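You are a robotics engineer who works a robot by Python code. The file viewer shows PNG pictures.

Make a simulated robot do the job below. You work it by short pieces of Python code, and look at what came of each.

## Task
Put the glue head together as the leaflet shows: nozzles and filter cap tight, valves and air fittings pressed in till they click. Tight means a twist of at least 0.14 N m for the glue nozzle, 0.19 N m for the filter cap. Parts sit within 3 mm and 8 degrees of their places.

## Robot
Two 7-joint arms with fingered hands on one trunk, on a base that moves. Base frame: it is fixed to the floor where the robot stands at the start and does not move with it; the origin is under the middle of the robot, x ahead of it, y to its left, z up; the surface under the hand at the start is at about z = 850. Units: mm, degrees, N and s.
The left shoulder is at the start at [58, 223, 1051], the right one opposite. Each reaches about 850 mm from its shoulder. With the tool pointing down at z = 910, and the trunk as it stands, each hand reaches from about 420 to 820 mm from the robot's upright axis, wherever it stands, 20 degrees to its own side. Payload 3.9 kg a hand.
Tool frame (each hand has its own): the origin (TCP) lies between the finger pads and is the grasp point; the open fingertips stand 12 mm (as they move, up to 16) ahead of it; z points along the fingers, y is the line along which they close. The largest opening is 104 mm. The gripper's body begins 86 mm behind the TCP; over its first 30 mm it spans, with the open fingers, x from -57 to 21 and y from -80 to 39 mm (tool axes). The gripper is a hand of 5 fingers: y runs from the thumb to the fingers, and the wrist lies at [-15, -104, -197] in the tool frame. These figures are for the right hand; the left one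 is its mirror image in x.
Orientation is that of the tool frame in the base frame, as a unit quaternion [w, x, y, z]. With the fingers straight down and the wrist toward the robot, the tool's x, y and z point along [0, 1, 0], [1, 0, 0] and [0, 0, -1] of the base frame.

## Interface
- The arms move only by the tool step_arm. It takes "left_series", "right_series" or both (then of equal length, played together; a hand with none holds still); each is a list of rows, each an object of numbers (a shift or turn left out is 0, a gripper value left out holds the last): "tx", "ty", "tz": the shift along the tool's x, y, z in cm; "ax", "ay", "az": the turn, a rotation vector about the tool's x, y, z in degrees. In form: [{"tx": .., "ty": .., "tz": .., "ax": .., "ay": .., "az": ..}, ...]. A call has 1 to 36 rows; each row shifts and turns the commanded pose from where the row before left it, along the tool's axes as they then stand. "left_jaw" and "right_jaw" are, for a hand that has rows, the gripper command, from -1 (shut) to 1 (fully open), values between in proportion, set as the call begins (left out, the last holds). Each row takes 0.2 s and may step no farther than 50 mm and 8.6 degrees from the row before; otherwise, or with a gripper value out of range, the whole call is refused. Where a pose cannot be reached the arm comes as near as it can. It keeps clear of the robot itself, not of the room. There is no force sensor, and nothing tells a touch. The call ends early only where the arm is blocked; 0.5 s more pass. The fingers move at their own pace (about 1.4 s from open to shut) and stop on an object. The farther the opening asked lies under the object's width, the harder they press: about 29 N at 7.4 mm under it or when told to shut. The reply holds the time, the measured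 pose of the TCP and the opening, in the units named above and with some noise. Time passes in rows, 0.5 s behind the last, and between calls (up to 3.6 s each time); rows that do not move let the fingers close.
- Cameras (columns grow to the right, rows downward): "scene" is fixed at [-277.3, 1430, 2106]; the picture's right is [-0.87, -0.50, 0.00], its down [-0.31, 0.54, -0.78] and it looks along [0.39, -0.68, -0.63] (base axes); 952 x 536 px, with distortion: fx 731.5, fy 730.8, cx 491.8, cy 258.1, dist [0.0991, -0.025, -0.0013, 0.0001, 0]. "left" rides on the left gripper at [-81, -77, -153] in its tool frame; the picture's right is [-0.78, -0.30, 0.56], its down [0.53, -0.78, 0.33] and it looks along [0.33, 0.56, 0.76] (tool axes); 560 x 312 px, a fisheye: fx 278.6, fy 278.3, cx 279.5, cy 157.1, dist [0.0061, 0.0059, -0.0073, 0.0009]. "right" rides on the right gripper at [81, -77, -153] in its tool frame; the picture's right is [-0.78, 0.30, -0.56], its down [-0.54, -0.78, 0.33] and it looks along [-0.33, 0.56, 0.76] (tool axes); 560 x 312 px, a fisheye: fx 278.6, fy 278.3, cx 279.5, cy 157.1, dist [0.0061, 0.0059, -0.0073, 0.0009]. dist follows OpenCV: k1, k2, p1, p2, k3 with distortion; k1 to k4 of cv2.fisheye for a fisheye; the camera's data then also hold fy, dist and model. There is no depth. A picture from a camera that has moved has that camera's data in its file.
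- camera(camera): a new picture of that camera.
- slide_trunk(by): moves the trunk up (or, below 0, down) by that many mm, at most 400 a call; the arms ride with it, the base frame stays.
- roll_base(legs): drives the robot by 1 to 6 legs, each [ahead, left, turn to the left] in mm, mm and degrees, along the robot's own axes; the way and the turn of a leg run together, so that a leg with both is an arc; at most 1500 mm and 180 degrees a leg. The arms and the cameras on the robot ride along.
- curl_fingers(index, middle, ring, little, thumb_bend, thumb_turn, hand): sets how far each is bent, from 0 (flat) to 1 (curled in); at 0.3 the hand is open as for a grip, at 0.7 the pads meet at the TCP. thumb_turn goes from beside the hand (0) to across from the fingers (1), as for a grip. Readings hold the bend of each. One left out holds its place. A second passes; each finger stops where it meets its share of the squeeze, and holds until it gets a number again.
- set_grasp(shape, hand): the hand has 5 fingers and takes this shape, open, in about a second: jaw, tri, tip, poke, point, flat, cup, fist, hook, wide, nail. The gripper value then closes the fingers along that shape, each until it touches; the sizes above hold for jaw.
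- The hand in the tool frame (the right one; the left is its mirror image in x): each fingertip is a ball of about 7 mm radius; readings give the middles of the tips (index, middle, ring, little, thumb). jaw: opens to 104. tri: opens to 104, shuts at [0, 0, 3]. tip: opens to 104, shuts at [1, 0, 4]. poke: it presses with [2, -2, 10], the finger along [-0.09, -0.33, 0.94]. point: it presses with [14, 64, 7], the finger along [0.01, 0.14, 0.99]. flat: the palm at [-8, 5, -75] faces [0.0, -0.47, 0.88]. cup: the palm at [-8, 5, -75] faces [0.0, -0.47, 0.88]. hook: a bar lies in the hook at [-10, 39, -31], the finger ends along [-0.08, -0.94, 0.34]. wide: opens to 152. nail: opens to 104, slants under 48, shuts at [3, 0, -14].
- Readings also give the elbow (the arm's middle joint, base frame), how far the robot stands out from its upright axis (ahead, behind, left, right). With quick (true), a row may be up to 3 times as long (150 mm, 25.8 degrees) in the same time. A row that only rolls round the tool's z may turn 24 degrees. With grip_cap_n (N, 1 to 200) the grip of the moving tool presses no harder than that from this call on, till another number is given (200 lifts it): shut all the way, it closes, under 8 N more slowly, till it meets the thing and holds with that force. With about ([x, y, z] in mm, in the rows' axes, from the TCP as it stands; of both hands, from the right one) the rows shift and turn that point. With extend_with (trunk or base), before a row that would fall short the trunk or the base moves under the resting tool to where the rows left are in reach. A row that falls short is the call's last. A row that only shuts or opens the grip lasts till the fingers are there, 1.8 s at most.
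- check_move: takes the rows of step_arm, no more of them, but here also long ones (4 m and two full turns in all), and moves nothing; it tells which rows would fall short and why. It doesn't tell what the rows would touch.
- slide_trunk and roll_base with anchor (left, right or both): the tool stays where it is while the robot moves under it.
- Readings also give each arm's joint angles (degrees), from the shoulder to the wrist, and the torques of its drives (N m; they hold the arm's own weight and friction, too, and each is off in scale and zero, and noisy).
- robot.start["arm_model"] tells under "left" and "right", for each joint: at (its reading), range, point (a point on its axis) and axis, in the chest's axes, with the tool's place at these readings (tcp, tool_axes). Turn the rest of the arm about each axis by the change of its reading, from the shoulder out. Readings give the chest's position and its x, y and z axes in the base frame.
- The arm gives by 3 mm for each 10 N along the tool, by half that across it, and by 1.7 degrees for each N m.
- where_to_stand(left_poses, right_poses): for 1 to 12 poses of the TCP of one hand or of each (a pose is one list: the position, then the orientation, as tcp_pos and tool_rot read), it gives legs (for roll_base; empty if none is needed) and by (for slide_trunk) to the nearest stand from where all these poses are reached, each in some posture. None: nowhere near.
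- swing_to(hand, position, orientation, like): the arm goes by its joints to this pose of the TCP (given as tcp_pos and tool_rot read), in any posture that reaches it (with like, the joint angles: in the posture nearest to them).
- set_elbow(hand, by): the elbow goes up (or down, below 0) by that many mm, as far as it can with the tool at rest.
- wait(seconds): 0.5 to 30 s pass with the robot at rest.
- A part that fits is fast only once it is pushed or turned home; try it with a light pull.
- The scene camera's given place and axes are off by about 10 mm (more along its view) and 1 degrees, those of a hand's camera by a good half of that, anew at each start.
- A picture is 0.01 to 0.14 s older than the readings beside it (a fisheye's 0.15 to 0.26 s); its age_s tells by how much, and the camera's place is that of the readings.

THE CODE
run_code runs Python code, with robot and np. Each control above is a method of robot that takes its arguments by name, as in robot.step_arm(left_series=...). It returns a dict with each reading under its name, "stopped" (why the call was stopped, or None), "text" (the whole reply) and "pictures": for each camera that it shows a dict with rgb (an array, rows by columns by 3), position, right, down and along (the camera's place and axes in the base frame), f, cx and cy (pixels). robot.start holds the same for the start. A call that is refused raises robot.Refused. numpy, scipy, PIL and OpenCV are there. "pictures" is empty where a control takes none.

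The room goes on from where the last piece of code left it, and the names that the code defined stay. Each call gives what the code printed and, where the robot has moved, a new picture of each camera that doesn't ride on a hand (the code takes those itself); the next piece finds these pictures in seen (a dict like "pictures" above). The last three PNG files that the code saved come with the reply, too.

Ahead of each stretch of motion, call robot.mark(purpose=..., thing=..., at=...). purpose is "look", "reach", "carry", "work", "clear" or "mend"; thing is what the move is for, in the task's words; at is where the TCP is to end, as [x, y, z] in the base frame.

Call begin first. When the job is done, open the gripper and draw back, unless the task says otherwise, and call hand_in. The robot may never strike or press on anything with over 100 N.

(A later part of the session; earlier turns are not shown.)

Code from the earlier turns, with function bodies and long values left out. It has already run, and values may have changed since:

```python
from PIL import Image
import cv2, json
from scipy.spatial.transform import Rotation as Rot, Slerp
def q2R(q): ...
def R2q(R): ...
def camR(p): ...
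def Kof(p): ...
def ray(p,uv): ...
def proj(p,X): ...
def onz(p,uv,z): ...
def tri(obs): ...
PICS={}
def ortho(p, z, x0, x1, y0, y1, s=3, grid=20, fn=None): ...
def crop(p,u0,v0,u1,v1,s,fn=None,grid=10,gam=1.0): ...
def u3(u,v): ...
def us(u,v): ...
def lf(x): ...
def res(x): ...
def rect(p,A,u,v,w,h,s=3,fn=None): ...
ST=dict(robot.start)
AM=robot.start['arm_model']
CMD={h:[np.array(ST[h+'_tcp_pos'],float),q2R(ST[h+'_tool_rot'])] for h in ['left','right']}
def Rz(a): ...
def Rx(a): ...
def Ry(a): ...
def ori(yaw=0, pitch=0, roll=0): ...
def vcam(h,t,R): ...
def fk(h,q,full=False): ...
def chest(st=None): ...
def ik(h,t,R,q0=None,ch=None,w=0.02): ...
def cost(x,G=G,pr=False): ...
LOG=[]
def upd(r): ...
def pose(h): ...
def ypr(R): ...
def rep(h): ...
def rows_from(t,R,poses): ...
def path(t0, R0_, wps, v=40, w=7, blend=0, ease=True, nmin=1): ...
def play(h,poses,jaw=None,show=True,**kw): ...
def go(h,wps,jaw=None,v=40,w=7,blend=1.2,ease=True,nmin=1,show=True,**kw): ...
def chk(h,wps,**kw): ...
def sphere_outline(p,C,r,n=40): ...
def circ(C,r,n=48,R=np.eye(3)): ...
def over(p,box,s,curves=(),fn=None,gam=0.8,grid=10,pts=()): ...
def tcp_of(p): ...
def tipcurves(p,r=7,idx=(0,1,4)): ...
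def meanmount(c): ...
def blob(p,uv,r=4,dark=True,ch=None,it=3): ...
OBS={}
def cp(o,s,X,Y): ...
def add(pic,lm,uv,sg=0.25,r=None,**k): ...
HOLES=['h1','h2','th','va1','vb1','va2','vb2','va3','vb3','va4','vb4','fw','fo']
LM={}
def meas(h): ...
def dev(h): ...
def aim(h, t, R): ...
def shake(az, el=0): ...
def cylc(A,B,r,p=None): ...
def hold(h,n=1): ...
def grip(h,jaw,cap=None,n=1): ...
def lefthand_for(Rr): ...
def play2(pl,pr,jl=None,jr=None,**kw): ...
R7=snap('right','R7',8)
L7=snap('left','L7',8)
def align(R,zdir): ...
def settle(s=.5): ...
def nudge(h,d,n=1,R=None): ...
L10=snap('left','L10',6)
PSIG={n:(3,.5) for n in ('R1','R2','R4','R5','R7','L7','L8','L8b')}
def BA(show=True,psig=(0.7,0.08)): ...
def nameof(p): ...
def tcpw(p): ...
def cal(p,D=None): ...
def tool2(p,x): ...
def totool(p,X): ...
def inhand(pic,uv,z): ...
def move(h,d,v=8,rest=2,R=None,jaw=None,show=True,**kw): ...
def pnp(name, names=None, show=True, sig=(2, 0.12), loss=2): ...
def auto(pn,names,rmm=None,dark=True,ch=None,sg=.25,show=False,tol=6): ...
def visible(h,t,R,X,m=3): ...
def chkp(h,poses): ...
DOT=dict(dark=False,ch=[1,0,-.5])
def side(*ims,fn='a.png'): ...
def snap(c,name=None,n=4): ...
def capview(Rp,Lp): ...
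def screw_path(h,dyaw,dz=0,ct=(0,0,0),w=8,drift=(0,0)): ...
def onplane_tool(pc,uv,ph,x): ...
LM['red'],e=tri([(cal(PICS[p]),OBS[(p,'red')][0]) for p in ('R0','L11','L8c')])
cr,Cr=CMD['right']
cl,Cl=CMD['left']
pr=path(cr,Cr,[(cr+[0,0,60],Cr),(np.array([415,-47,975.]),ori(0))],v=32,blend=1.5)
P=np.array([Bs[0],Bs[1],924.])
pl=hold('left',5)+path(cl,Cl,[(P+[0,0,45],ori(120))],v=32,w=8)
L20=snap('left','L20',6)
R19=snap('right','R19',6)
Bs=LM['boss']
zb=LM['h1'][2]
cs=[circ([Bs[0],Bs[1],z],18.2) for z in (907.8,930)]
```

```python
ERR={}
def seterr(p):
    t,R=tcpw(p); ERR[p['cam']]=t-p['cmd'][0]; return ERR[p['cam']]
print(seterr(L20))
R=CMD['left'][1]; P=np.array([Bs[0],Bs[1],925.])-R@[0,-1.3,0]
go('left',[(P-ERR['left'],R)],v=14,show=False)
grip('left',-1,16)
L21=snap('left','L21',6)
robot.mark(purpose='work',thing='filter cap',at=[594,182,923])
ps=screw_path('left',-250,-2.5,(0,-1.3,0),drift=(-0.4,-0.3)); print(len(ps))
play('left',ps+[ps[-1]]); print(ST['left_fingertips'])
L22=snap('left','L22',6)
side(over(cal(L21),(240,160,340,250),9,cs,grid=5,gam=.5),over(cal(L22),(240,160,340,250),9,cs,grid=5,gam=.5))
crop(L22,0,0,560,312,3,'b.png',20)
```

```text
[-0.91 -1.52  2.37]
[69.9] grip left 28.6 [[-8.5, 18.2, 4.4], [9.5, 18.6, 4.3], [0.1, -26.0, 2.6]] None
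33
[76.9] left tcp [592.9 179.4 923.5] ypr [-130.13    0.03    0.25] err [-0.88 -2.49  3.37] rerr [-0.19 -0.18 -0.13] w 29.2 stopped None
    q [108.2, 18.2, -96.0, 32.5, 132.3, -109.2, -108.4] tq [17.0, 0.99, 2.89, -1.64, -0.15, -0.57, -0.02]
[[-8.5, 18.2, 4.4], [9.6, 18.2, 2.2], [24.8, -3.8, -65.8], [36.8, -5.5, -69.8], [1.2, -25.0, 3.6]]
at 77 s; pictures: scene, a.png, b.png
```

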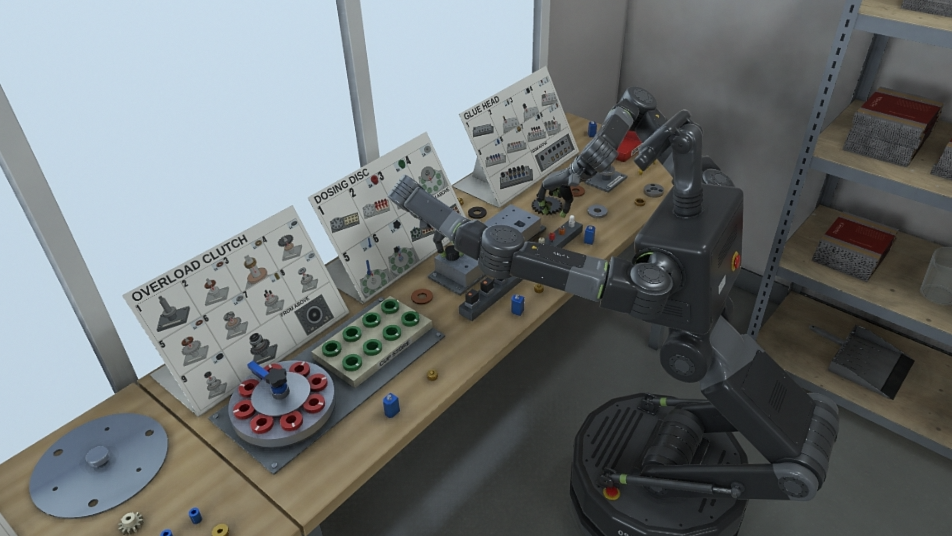

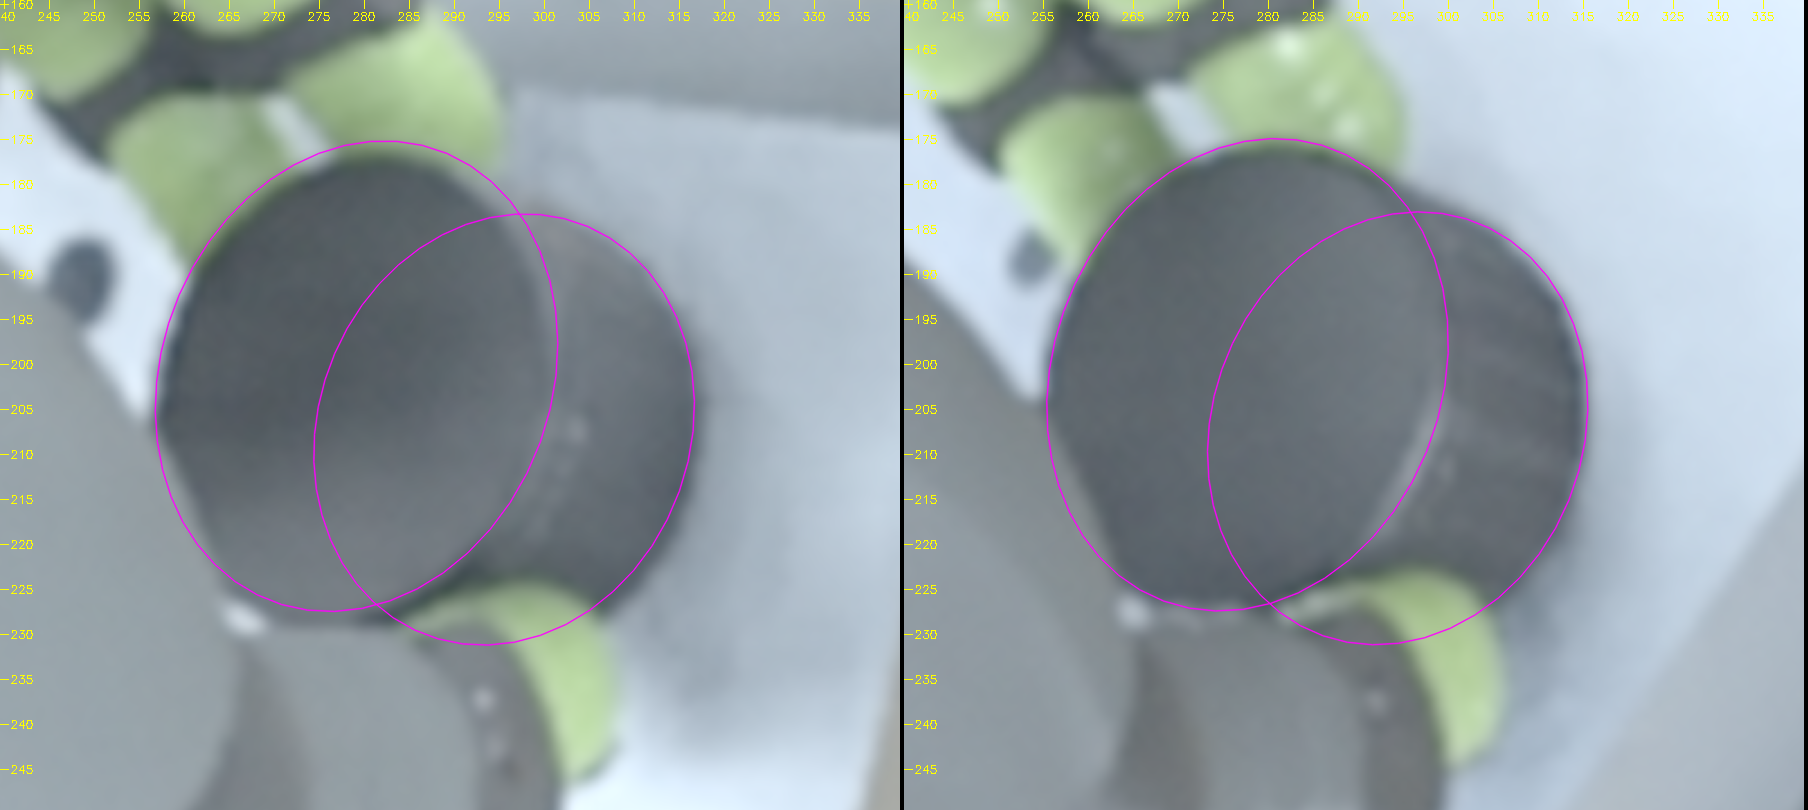

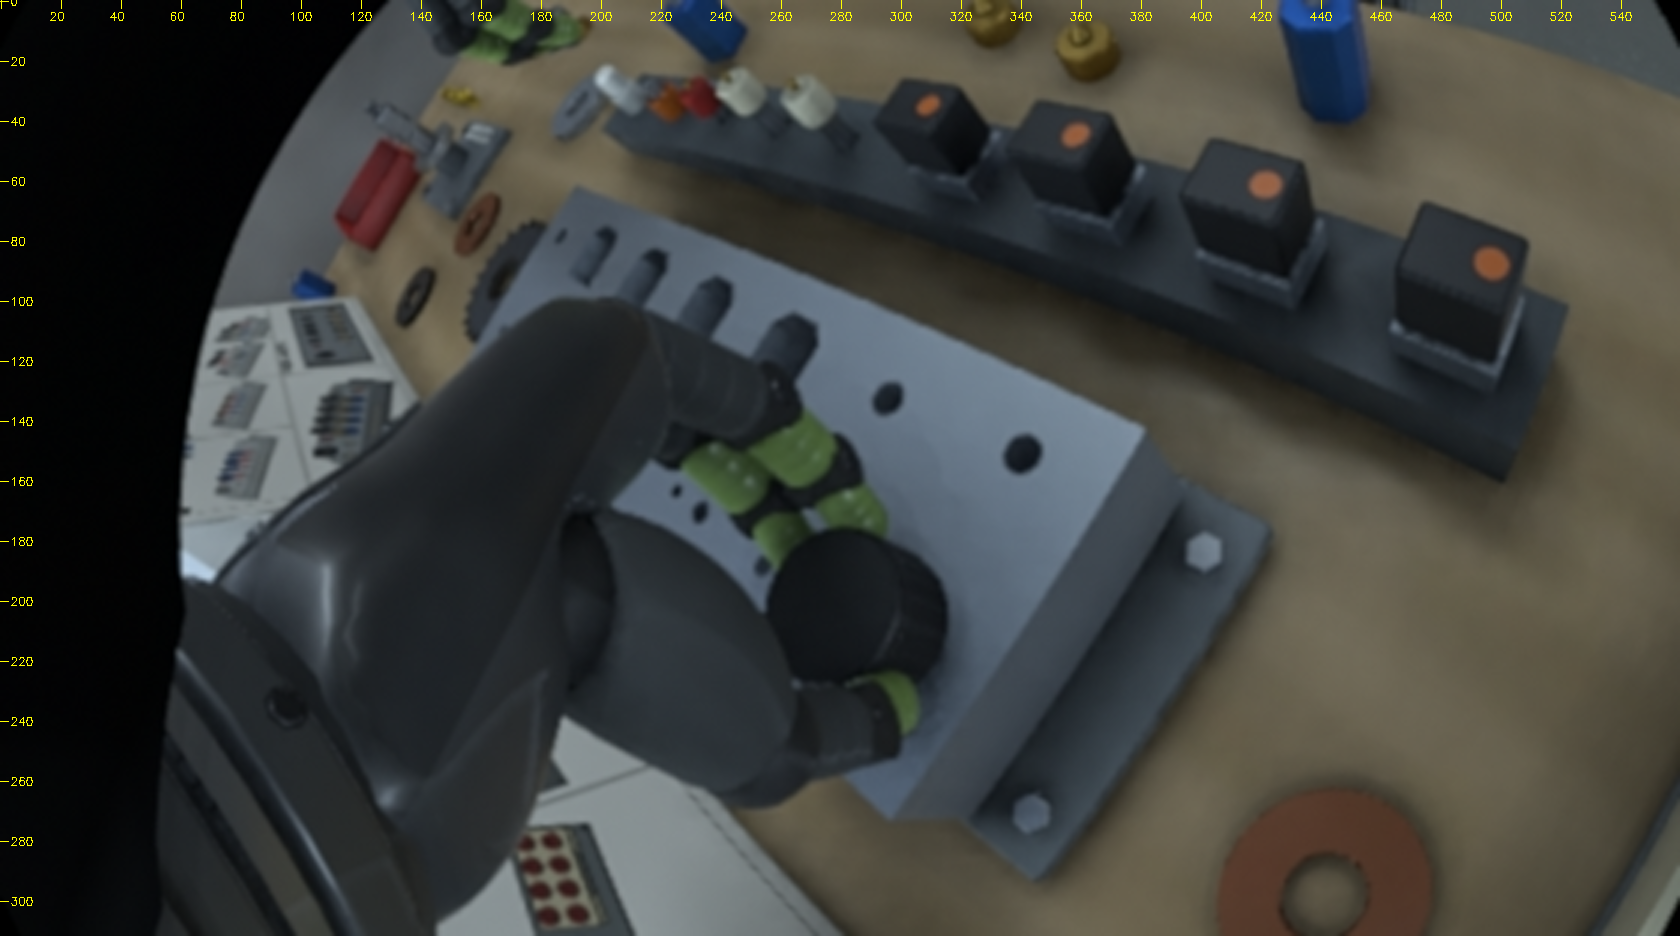

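```python
auto('L22',['h1','h2','va1','vb1']); auto('L22',['d1','d2','d3','d4'],**DOT); pnp('L22'); print(tcpw(L22)[0])
def roll(h,dyaw,w=13,jaw=None):
    c,C=CMD[h]; n=int(np.ceil(abs(dyaw)/w+1.1)); ws=np.ones(n); ws[0]=.5; ws[-1]=.4; u=np.cumsum(ws)/ws.sum()
    return [(c.copy(),C@Rz(-dyaw*k)) for k in u]
grip('left',0.1)
ps=roll('left',250); play('left',ps+[ps[-1]])
L23=snap('left','L23',6); auto('L23',['h1','th','va1']); pnp('L23'); print(tcpw(L23)[0],totool(L23,[Bs[0],Bs[1],928.3]))
cs=[circ([Bs[0],Bs[1],z],18.2) for z in (906.1,928.3)]
side(over(cal(L22),(240,160,340,250),9,cs,grid=5,gam=.5),over(cal(L23),(240,160,340,250),9,cs,grid=5,gam=.5))
```

```text
pnp L22 6 [-0.01 -0.75 -0.1   0.01  0.11  1.98] rms 0.15
[592.6  180.05 924.01]
[79.2] grip left 56.7 [[-9.2, 35.2, 3.5], [8.0, 36.4, 3.9], [-0.1, -37.5, 3.4]] None
[84.1] left tcp [594.8 181.2 922.4] ypr [119.91   0.22  -0.06] err [ 1.02 -0.69  2.27] rerr [ 0.22  0.06 -0.09] w 56.7 stopped None
    q [119.8, 5.4, -123.5, 47.8, 108.7, -115.3, 151.0] tq [18.65, 1.2, 3.6, -3.18, -0.39, -0.6, -0.09]
pnp L23 1 [ 0.27 -1.55 -0.65 -0.   -0.    0.  ] rms 0.02
[593.53 179.71 922.4 ] [-1.5   1.43 -5.89]
at 84 s; pictures: scene, a.png
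```

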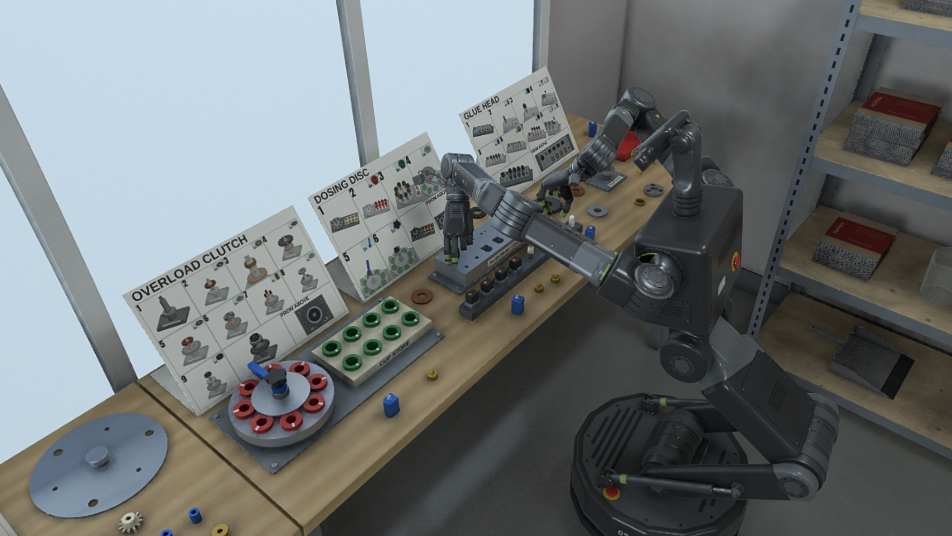

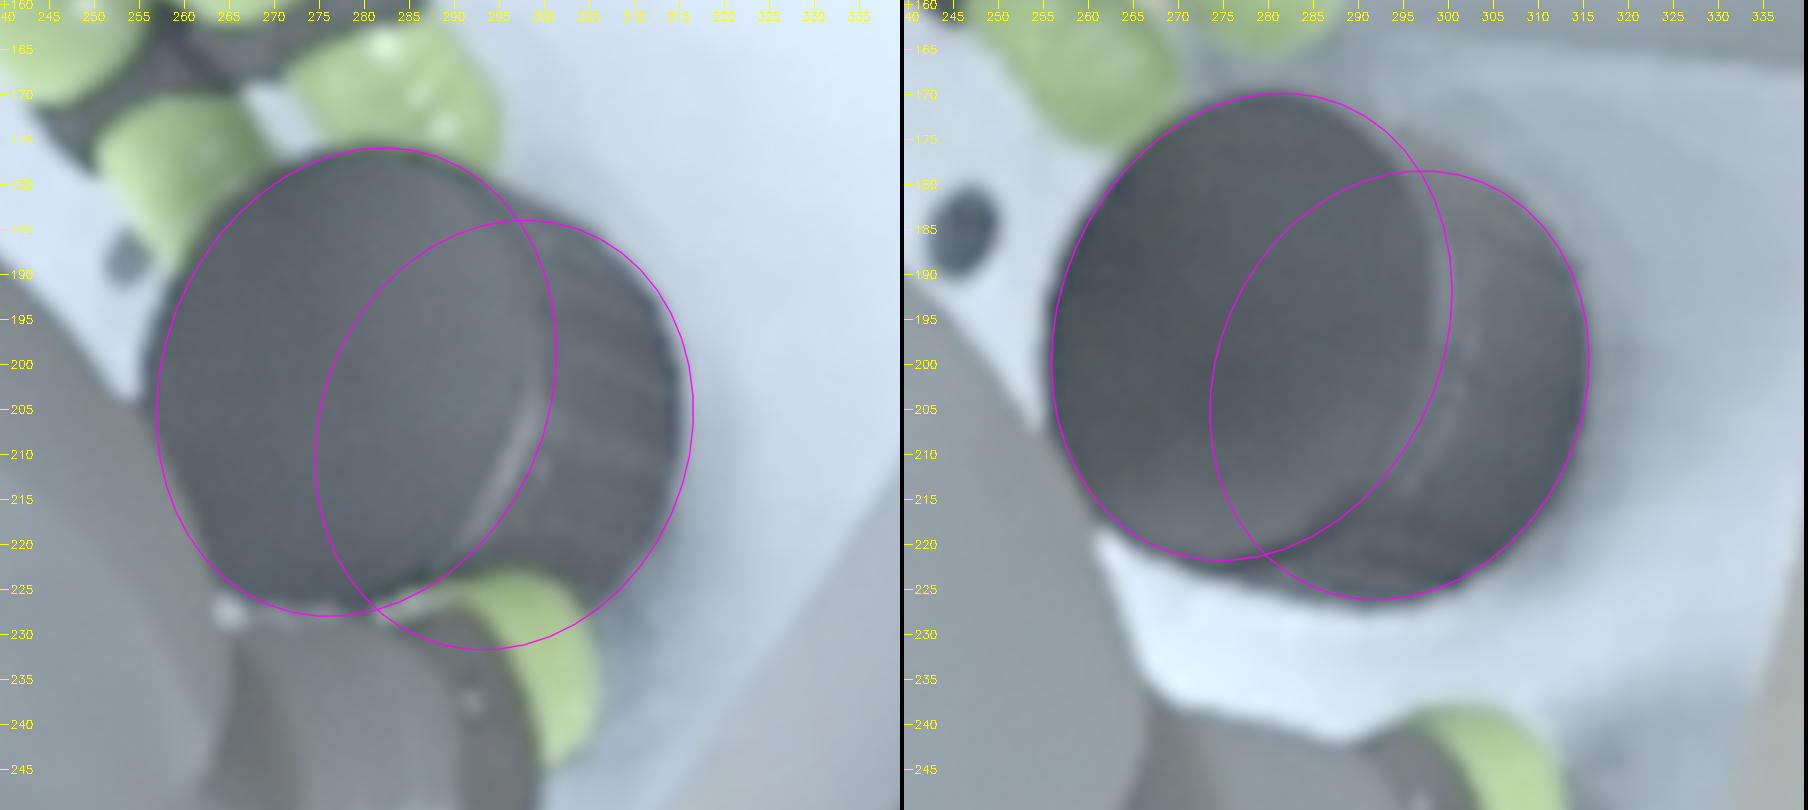

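```python
grip('left',-1,16)
L24=snap('left','L24',12); auto('L24',['h1']); pnp('L24'); ct=totool(L24,[Bs[0],Bs[1],929]); print(ct)
ps=screw_path('left',-130,-0.3,(ct[0],ct[1],0),drift=(0,0))
play('left',ps+[ps[-1]]*2); print(ST['left_fingertips'])
L25=snap('left','L25',12)
def unwrap(pn,cx,r,z0,z1,a0=-180,a1=180,s=8,frame='tool'):
    # side of a cylinder, unrolled; angle measured in the tool frame
    p=cal(pn); t,R=tcpw(pn); A=np.radians(np.linspace(a0,a1,int((a1-a0)/180*np.pi*r*s))); Z=np.linspace(z0,z1,int(abs(z1-z0)*s))
    AA,ZZ=np.meshgrid(A,Z); X=np.stack([cx[0]+r*np.cos(AA),cx[1]+r*np.sin(AA),ZZ],-1).reshape(-1,3)@R.T+t
    uv=proj(p,X).astype(np.float32).reshape(*AA.shape,2); im=cv2.remap(pn['rgbf'].astype(np.float32),uv[...,0],uv[...,1],cv2.INTER_CUBIC).mean(2)
    im=im-cv2.GaussianBlur(im,(0,0),14); im=np.clip(128+im*22,0,255).astype(np.uint8); return np.dstack([im]*3)
side(over(cal(L24),(240,160,340,250),9,grid=5,gam=.5),over(cal(L25),(240,160,340,250),9,grid=5,gam=.5))
Image.fromarray(np.vstack([unwrap(p,ct,18.2,-6,16,140,270,14) for p in (L24,L25)])).save('b.png')
```

```text
[85.6] grip left 31.1 [[-8.5, 22.7, 3.5], [7.9, 20.5, 4.8], [0.5, -24.3, 2.6]] None
pnp L24 1 [ 1.3   1.62 -0.77  0.   -0.   -0.01] rms 0.02
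[ 1.13 -0.84 -6.91]
[89.9] left tcp [595.3 182.2 922.1] ypr [-9.98  0.29  0.35] err [1.45 2.86 2.27] rerr [ 0.29 -0.35  0.02] w 28.9 stopped None
    q [131.4, 41.6, -120.1, 99.6, 82.1, -52.8, 52.3] tq [14.12, -5.42, 9.06, -0.48, 0.71, 1.78, 0.23]
[[-7.8, 21.6, 3.9], [9.0, 21.3, 3.6], [24.3, -4.6, -65.1], [37.2, -6.5, -71.8], [0.5, -23.3, 2.9]]
at 90 s; pictures: scene, a.png, b.png
```

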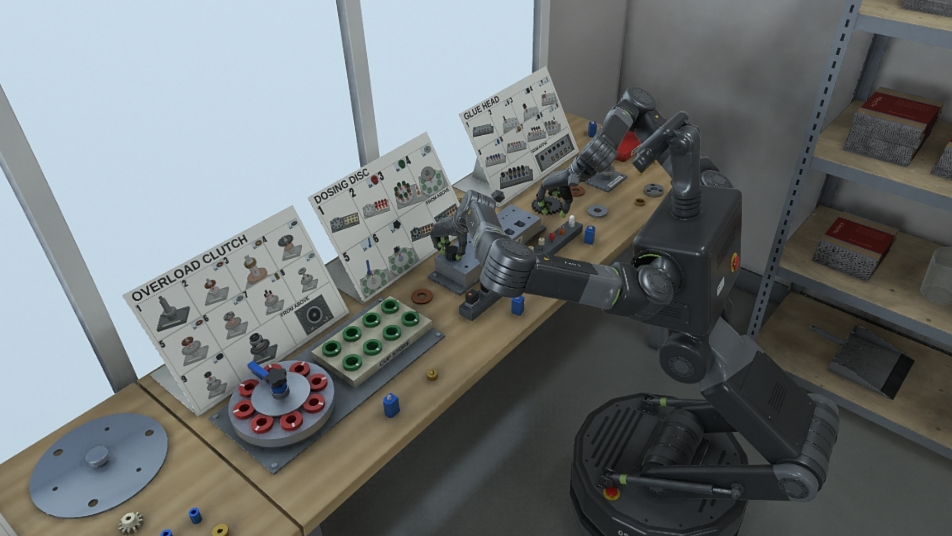

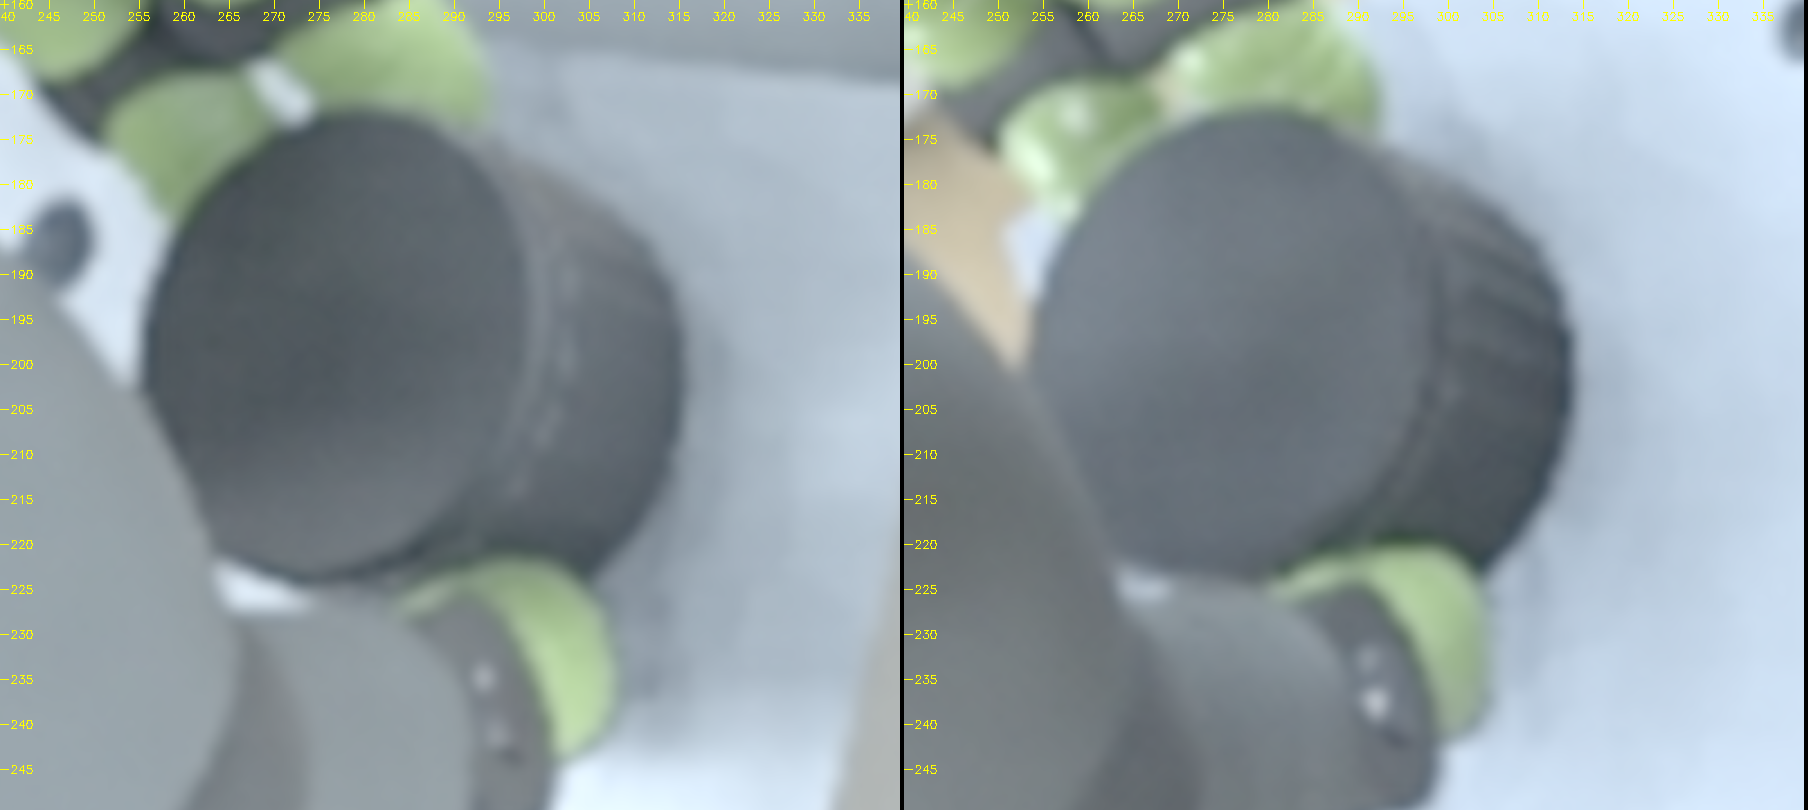

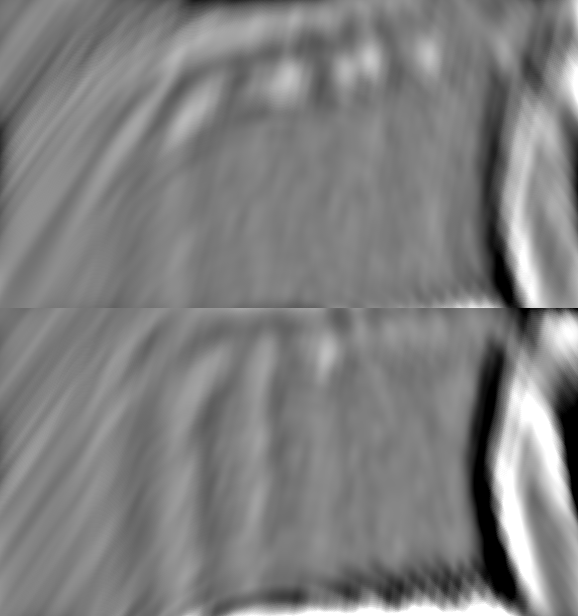

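```python
auto('L25',HOLES,show=True); pnp('L25'); t,R=tcpw(L25); ct=totool(L25,[Bs[0],Bs[1],929]); print(t,t-CMD['left'][0],ct)
relief=(t-CMD['left'][0]-np.array([-1.0,-1.6,2.3]))[:2]; print(relief)
ps=screw_path('left',-22.5,0,(ct[0],ct[1],0),drift=relief)
play('left',ps+[ps[-1]]*3); print(ST['left_fingertips'])
L26=snap('left','L26',12); auto('L26',HOLES); pnp('L26'); ct2=totool(L26,[Bs[0],Bs[1],929]); print(tcpw(L26)[0],ct2)
cs=[circ([Bs[0],Bs[1],z],18.2) for z in (906.1,928.3)]
side(over(cal(L25),(240,160,340,250),9,cs,grid=5,gam=.5),over(cal(L26),(240,160,340,250),9,cs,grid=5,gam=.5))
Image.fromarray(np.vstack([unwrap(p,c_,18.2,-6,16,140,270,14) for p,c_ in ((L25,ct),(L26,ct2))])).save('b.png')
```

```text
[('h1', [-2.2, 0.8]), ('h2', [-2.1, 1.4]), ('th', [-1.3, 1.0]), ('va1', [-0.8, 0.8]), ('vb1', [-0.8, 1.0]), ('va2', [-0.4, 1.1]), ('vb2', [-0.3, 1.1]), ('va3', [0.2, 1.0]), ('vb3', [0.3, 1.0]), ('va4', [0.7, 1.1]), ('vb4', [0.8, 1.1])]
pnp L25 11 [ 0.66 -1.25 -0.47 -0.04 -0.02  0.32] rms 0.08
[594.59 181.4  920.9 ] [0.73 2.06 1.07] [ 0.22 -0.48 -8.1 ]
[1.73 3.66]
[91.3] left tcp [595.2 182.8 919.3] ypr [-32.36   0.22   0.4 ] err [-0.24 -0.05 -0.53] rerr [ 0.22 -0.4   0.14] w 28.6 stopped None
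    q [126.6, 45.4, -114.8, 94.0, 98.2, -47.6, 15.3] tq [14.68, -3.57, 7.75, -1.43, 0.52, 1.09, 0.08]
[[-7.8, 21.6, 3.9], [9.4, 19.4, 3.6], [24.3, -4.6, -65.1], [37.2, -6.5, -71.8], [-1.1, -24.6, 3.1]]
pnp L26 9 [-0.54 -0.94 -0.37  0.02 -0.   -0.04] rms 0.05
[595.43 182.1  921.17] [-1.01 -0.86 -7.84]
at 91 s; pictures: scene, a.png, b.png
```

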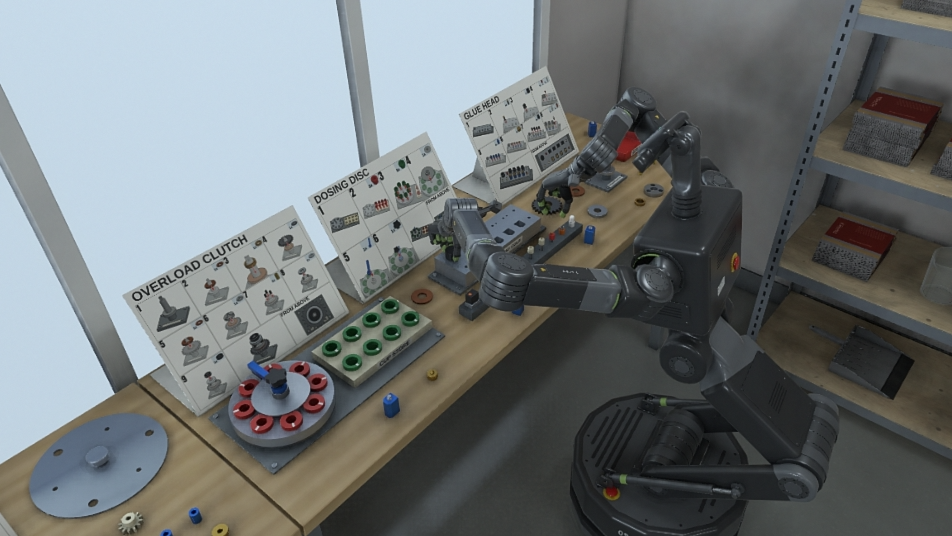

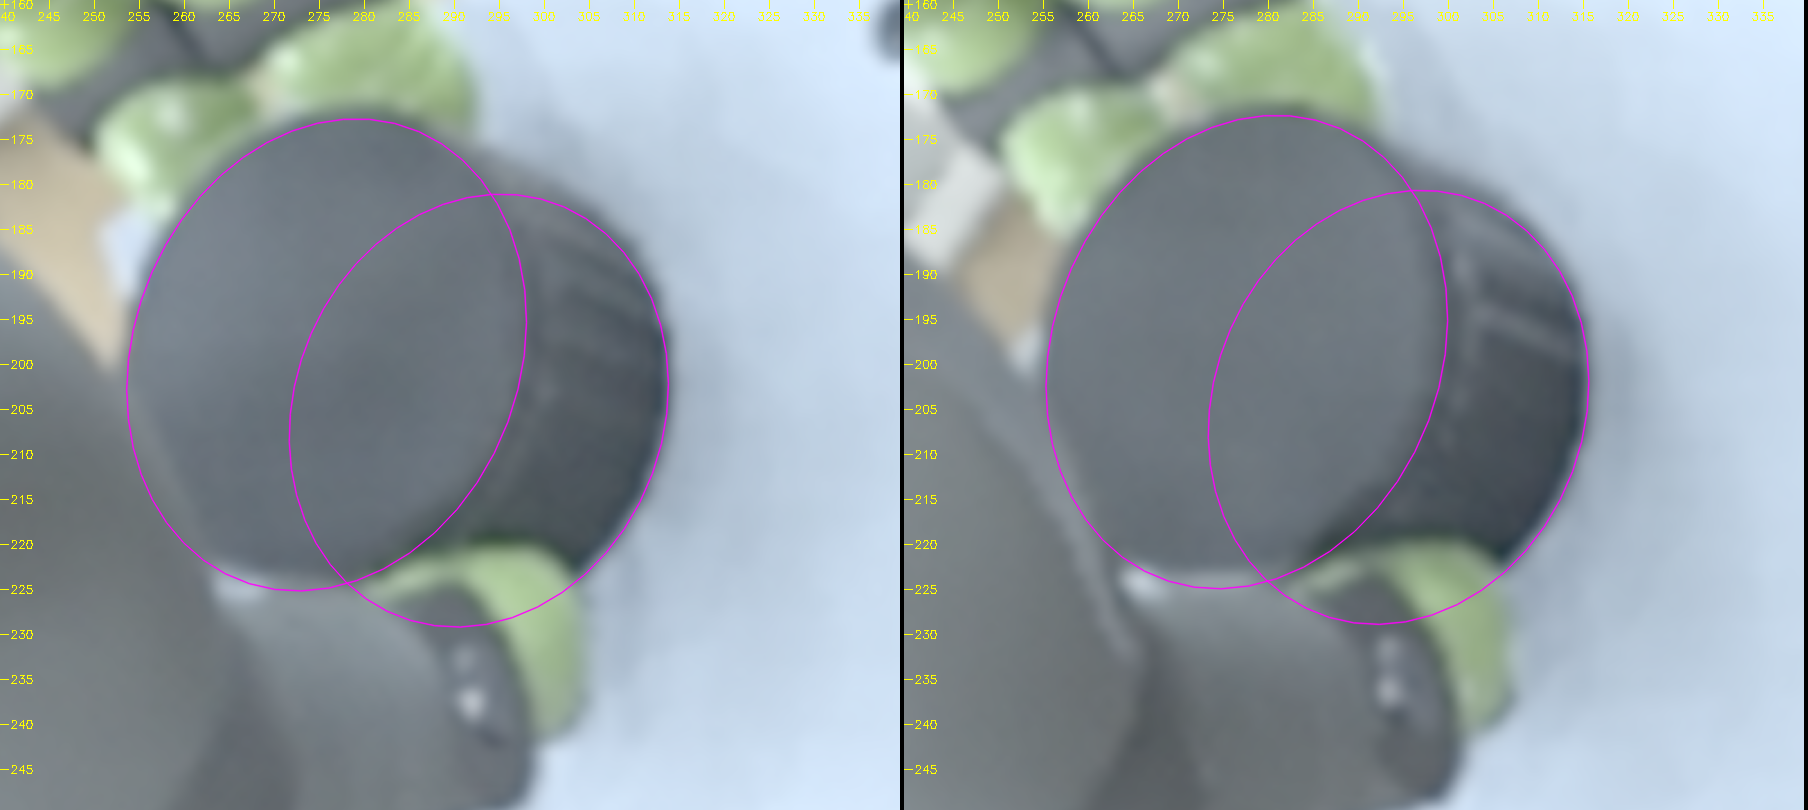

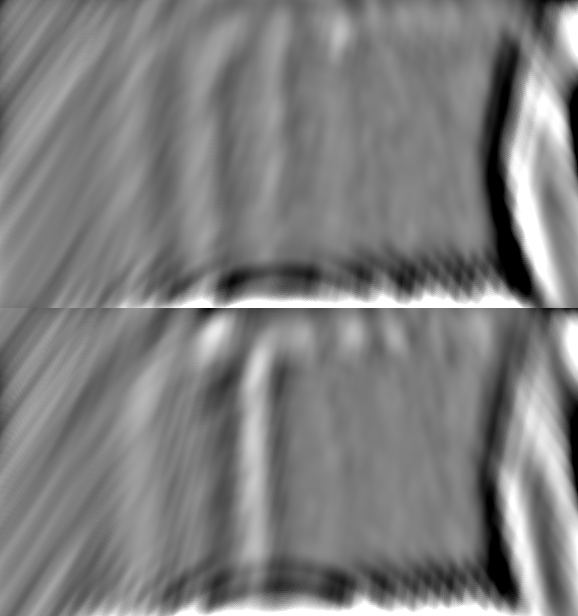

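```python
ps=screw_path('left',-100,-1.2,(-0.5,-0.8,0),drift=(0,0))
play('left',ps+[ps[-1]]*3); print(ST['left_fingertips'])
L27=snap('left','L27',12); auto('L27',['h1','h2','va1','vb1']); auto('L27',['d1','d2','d3','d4'],**DOT); pnp('L27'); ct=totool(L27,[Bs[0],Bs[1],929]); print(tcpw(L27)[0],ct)
cs=[circ([Bs[0],Bs[1],z],18.2) for z in (906.1,928.3)]
side(over(cal(L22),(240,150,340,250),9,cs,grid=5,gam=.5),over(cal(L27),(240,150,340,250),9,cs,grid=5,gam=.5))
```

```text
[94.8] left tcp [594.4 180.5 919.8] ypr [-132.71    0.13    0.3 ] err [ 0.08 -1.43  1.17] rerr [-0.3  -0.13 -0.21] w 28.0 stopped None
    q [107.3, 16.7, -92.7, 30.3, 128.6, -111.6, -110.7] tq [18.17, -0.65, 3.71, -0.03, 0.86, -0.92, 0.05]
[[-8.1, 20.4, 4.0], [8.6, 19.2, 4.0], [24.3, -4.6, -65.1], [37.2, -6.5, -71.8], [0.0, -23.1, 2.8]]
pnp L27 8 [ 0.37  0.47 -1.58  0.12  0.18  0.12] rms 1.52
[594.13 179.83 920.65] [-1.24 -1.31 -8.36]
at 95 s; pictures: scene, a.png
```

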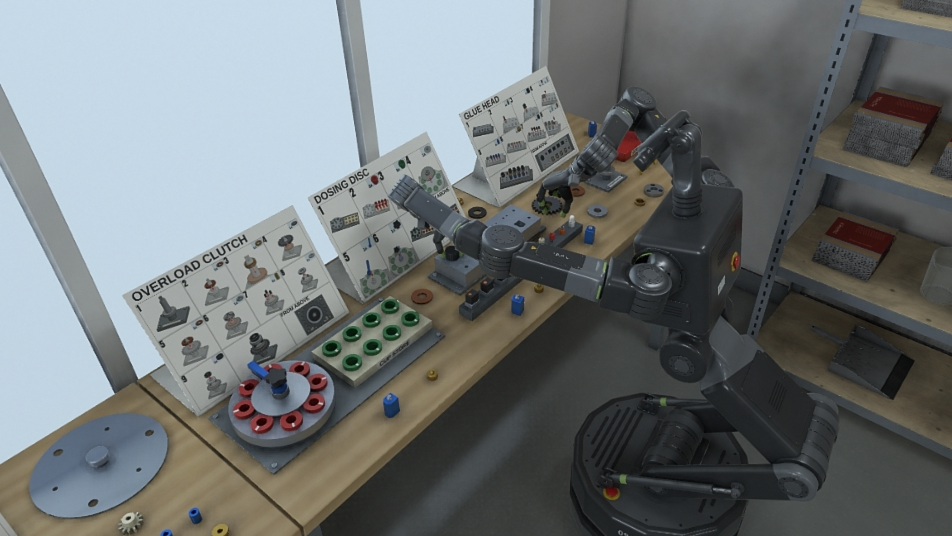

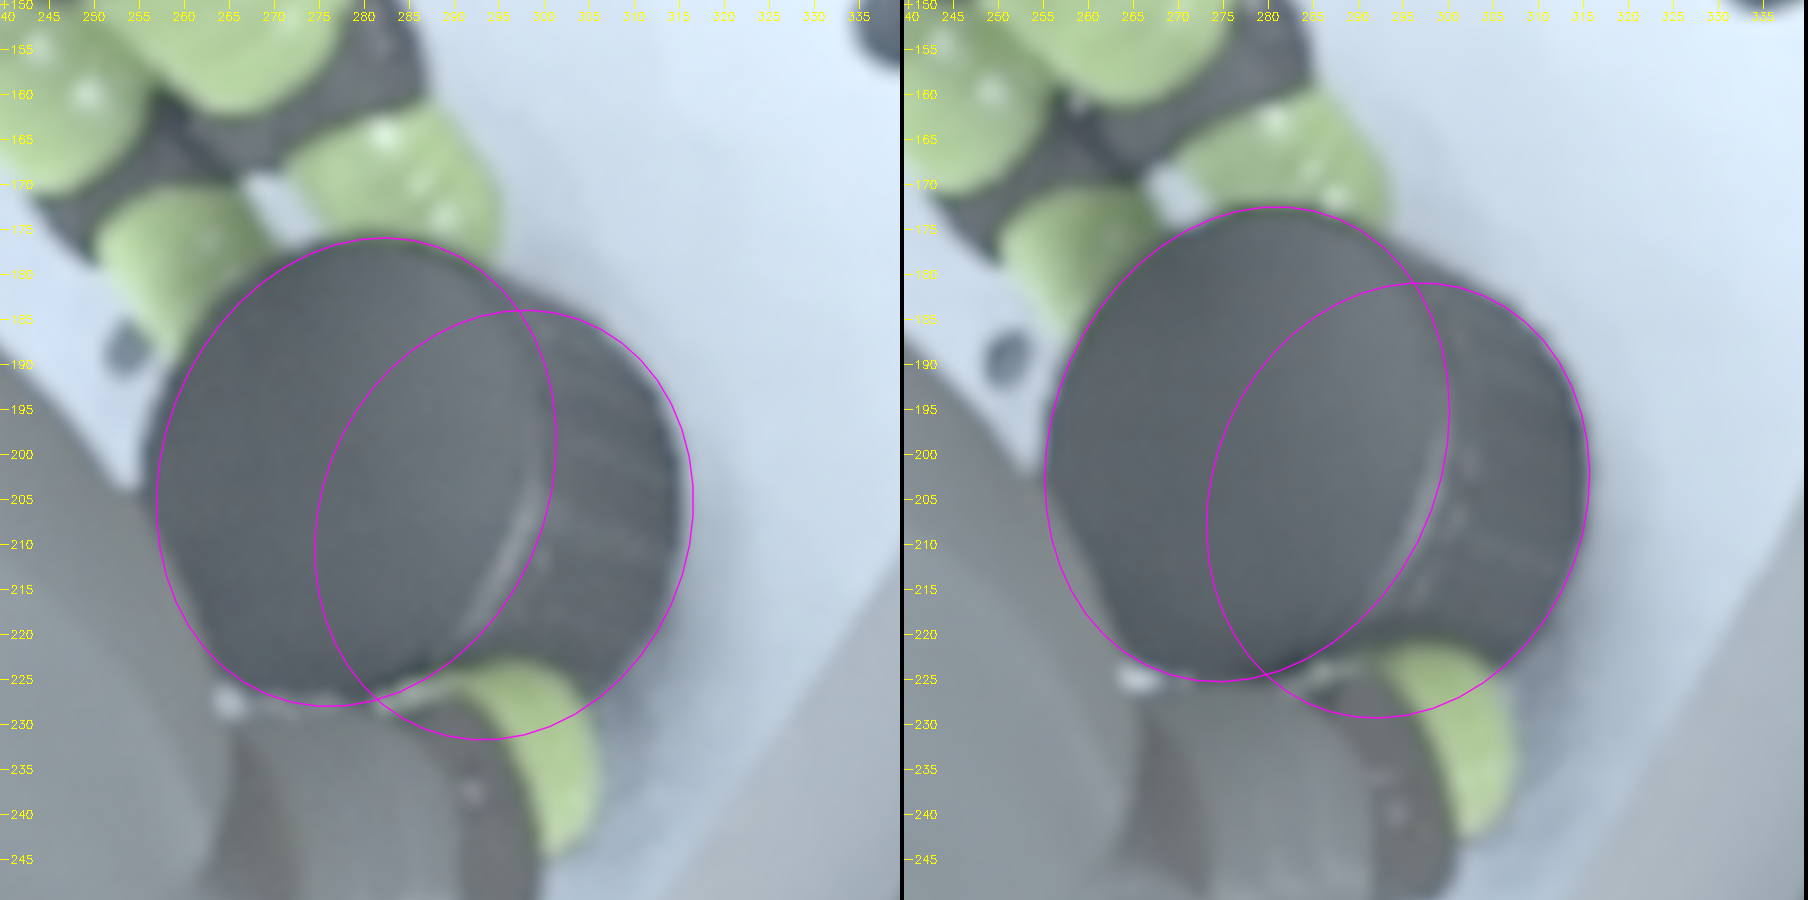

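```python
def jac(h,q,st=None,at=None):
    m=AM[h]; c,C=chest(st); T=np.eye(4); A=[];P=[]
    for i in range(7):
        a=np.array(m['axis'][i]); a=a/np.linalg.norm(a); pt=np.array(m['point'][i])
        A.append(C@T[:3,:3]@a); P.append(c+C@(T@np.r_[pt,1])[:3])
        Ri=Rot.from_rotvec(a*np.radians(q[i]-m['at'][i])).as_matrix(); Ti=np.eye(4); Ti[:3,:3]=Ri; Ti[:3,3]=pt-Ri@pt; T=T@Ti
    t=c+C@(T@np.r_[m['tcp'],1])[:3]
    return np.array([np.r_[np.cross(a,(t-p)/1000),a] for a,p in zip(A,P)])   # tau = J @ [F,M] (what the hand exerts)
SIGT=np.array([.5,.5,.3,.4,.08,.08,.04])
def wrench(h,dtau,st,msig=(.05,.05,2)):
    J=jac(h,st[h+'_joint angles'],st); W=np.diag(1/SIGT); Pr=np.diag(1/np.r_[50,50,50,msig])
    A=np.vstack([W@J,Pr]); x=np.linalg.lstsq(A,np.r_[W@dtau,np.zeros(6)],rcond=None)[0]
    return x,np.sqrt(np.diag(np.linalg.inv(A.T@A)))
l22=[l for l in LOG if abs(l['time']-76.9)<.05][0]
print(wrench('left',np.array(ST['left_joint torques'])-l22['left_joint torques'],ST))
print(wrench('left',np.array(ST['left_joint torques'])-l22['left_joint torques'],ST,(.3,.3,2)))
print(jac('left',ST['left_joint angles']))
for l in LOG[-12:]: print(l['time'],l['left_joint torques'],[k for k in l if 'allow' in k])
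```

```text
(array([-3.04, -3.55,  2.4 ,  0.  , -0.  , -0.  ]), array([0.53, 0.45, 0.75, 0.05, 0.05, 0.05]))
(array([-3.51, -3.67,  2.41,  0.03, -0.1 ,  0.02]), array([1.61, 0.65, 0.8 , 0.14, 0.29, 0.13]))
[[ 0.13 -0.    0.53 -0.   -1.   -0.  ]
 [ 0.04  0.51  0.01 -0.13 -0.    0.99]
 [ 0.03 -0.18  0.19 -0.95 -0.29 -0.12]
 [-0.13 -0.2  -0.02  0.11  0.05 -0.99]
 [-0.05 -0.18  0.08 -0.97  0.23 -0.1 ]
 [ 0.19 -0.09 -0.05 -0.25 -0.79  0.56]
 [-0.03  0.02  0.01  0.4   0.44  0.8 ]]
58.9 [11.56, 3.38, 6.07, 0.47, -0.17, 0.62, -0.01] ["right joints allow a turn about the tool's z of"]
60.6 [10.75, 3.2, 6.2, 0.97, -0.16, 0.7, 0.03] ["right joints allow a turn about the tool's z of"]
66.5 [18.65, 1.58, 2.73, -4.28, -0.29, -0.6, 0.01] ["left joints allow a turn about the tool's z of", "right joints allow a turn about the tool's z of"]
68.0 [17.88, 0.7, 2.93, -4.3, -0.33, -0.69, -0.04] ["left joints allow a turn about the tool's z of"]
69.9 [18.21, 0.27, 3.29, -3.76, -0.16, -0.67, -0.09] ["left joints allow a turn about the tool's z of"]
76.9 [17.0, 0.99, 2.89, -1.64, -0.15, -0.57, -0.02] ["left joints allow a turn about the tool's z of"]
79.2 [18.53, -0.19, 3.73, -0.99, 0.65, -0.38, -0.06] ["left joints allow a turn about the tool's z of"]
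84.1 [18.65, 1.2, 3.6, -3.18, -0.39, -0.6, -0.09] ["left joints allow a turn about the tool's z of"]
85.6 [18.87, 0.26, 3.95, -3.45, -0.28, -0.54, 0.03] ["left joints allow a turn about the tool's z of"]
89.9 [14.12, -5.42, 9.06, -0.48, 0.71, 1.78, 0.23] ["left joints allow a turn about the tool's z of"]
91.3 [14.68, -3.57, 7.75, -1.43, 0.52, 1.09, 0.08] ["left joints allow a turn about the tool's z of"]
94.8 [18.17, -0.65, 3.71, -0.03, 0.86, -0.92, 0.05] ["left joints allow a turn about the tool's z of"]
at 95 s; pictures: none, as the robot has not moved
```

```python
ps=screw_path('left',-7,0,(-0.5,-0.8,0),w=4)
play('left',ps); print(ST['left_fingertips']); t1=ST['left_joint torques']
play('left',[ps[-1]]*2,show=False)
L28=snap('left','L28',16)
side(over(cal(L27),(270,160,330,240),14,grid=5,gam=.4),over(cal(L28),(270,160,330,240),14,grid=5,gam=.4))
Image.fromarray(np.vstack([unwrap(p,(-1.2,-1.3),18.2,-7,15,140,270,14) for p in (L27,L28)])).save('b.png')
```

```text
[96.0] left tcp [594.5 180.5 919.8] ypr [-139.54   -0.2     0.16] err [ 0.29 -1.46  1.17] rerr [ 0.01 -0.26 -0.04] w 28.4 stopped None
    q [111.2, 10.8, -115.5, 22.2, 145.7, -114.2, -123.2] tq [18.9, -0.17, 2.5, -2.03, 0.56, -0.63, 0.02]
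[[-9.2, 21.2, 3.9], [8.5, 19.6, 4.2], [24.3, -4.6, -65.1], [37.2, -6.5, -71.8], [0.0, -23.1, 2.8]]
at 97 s; pictures: scene, a.png, b.png
```

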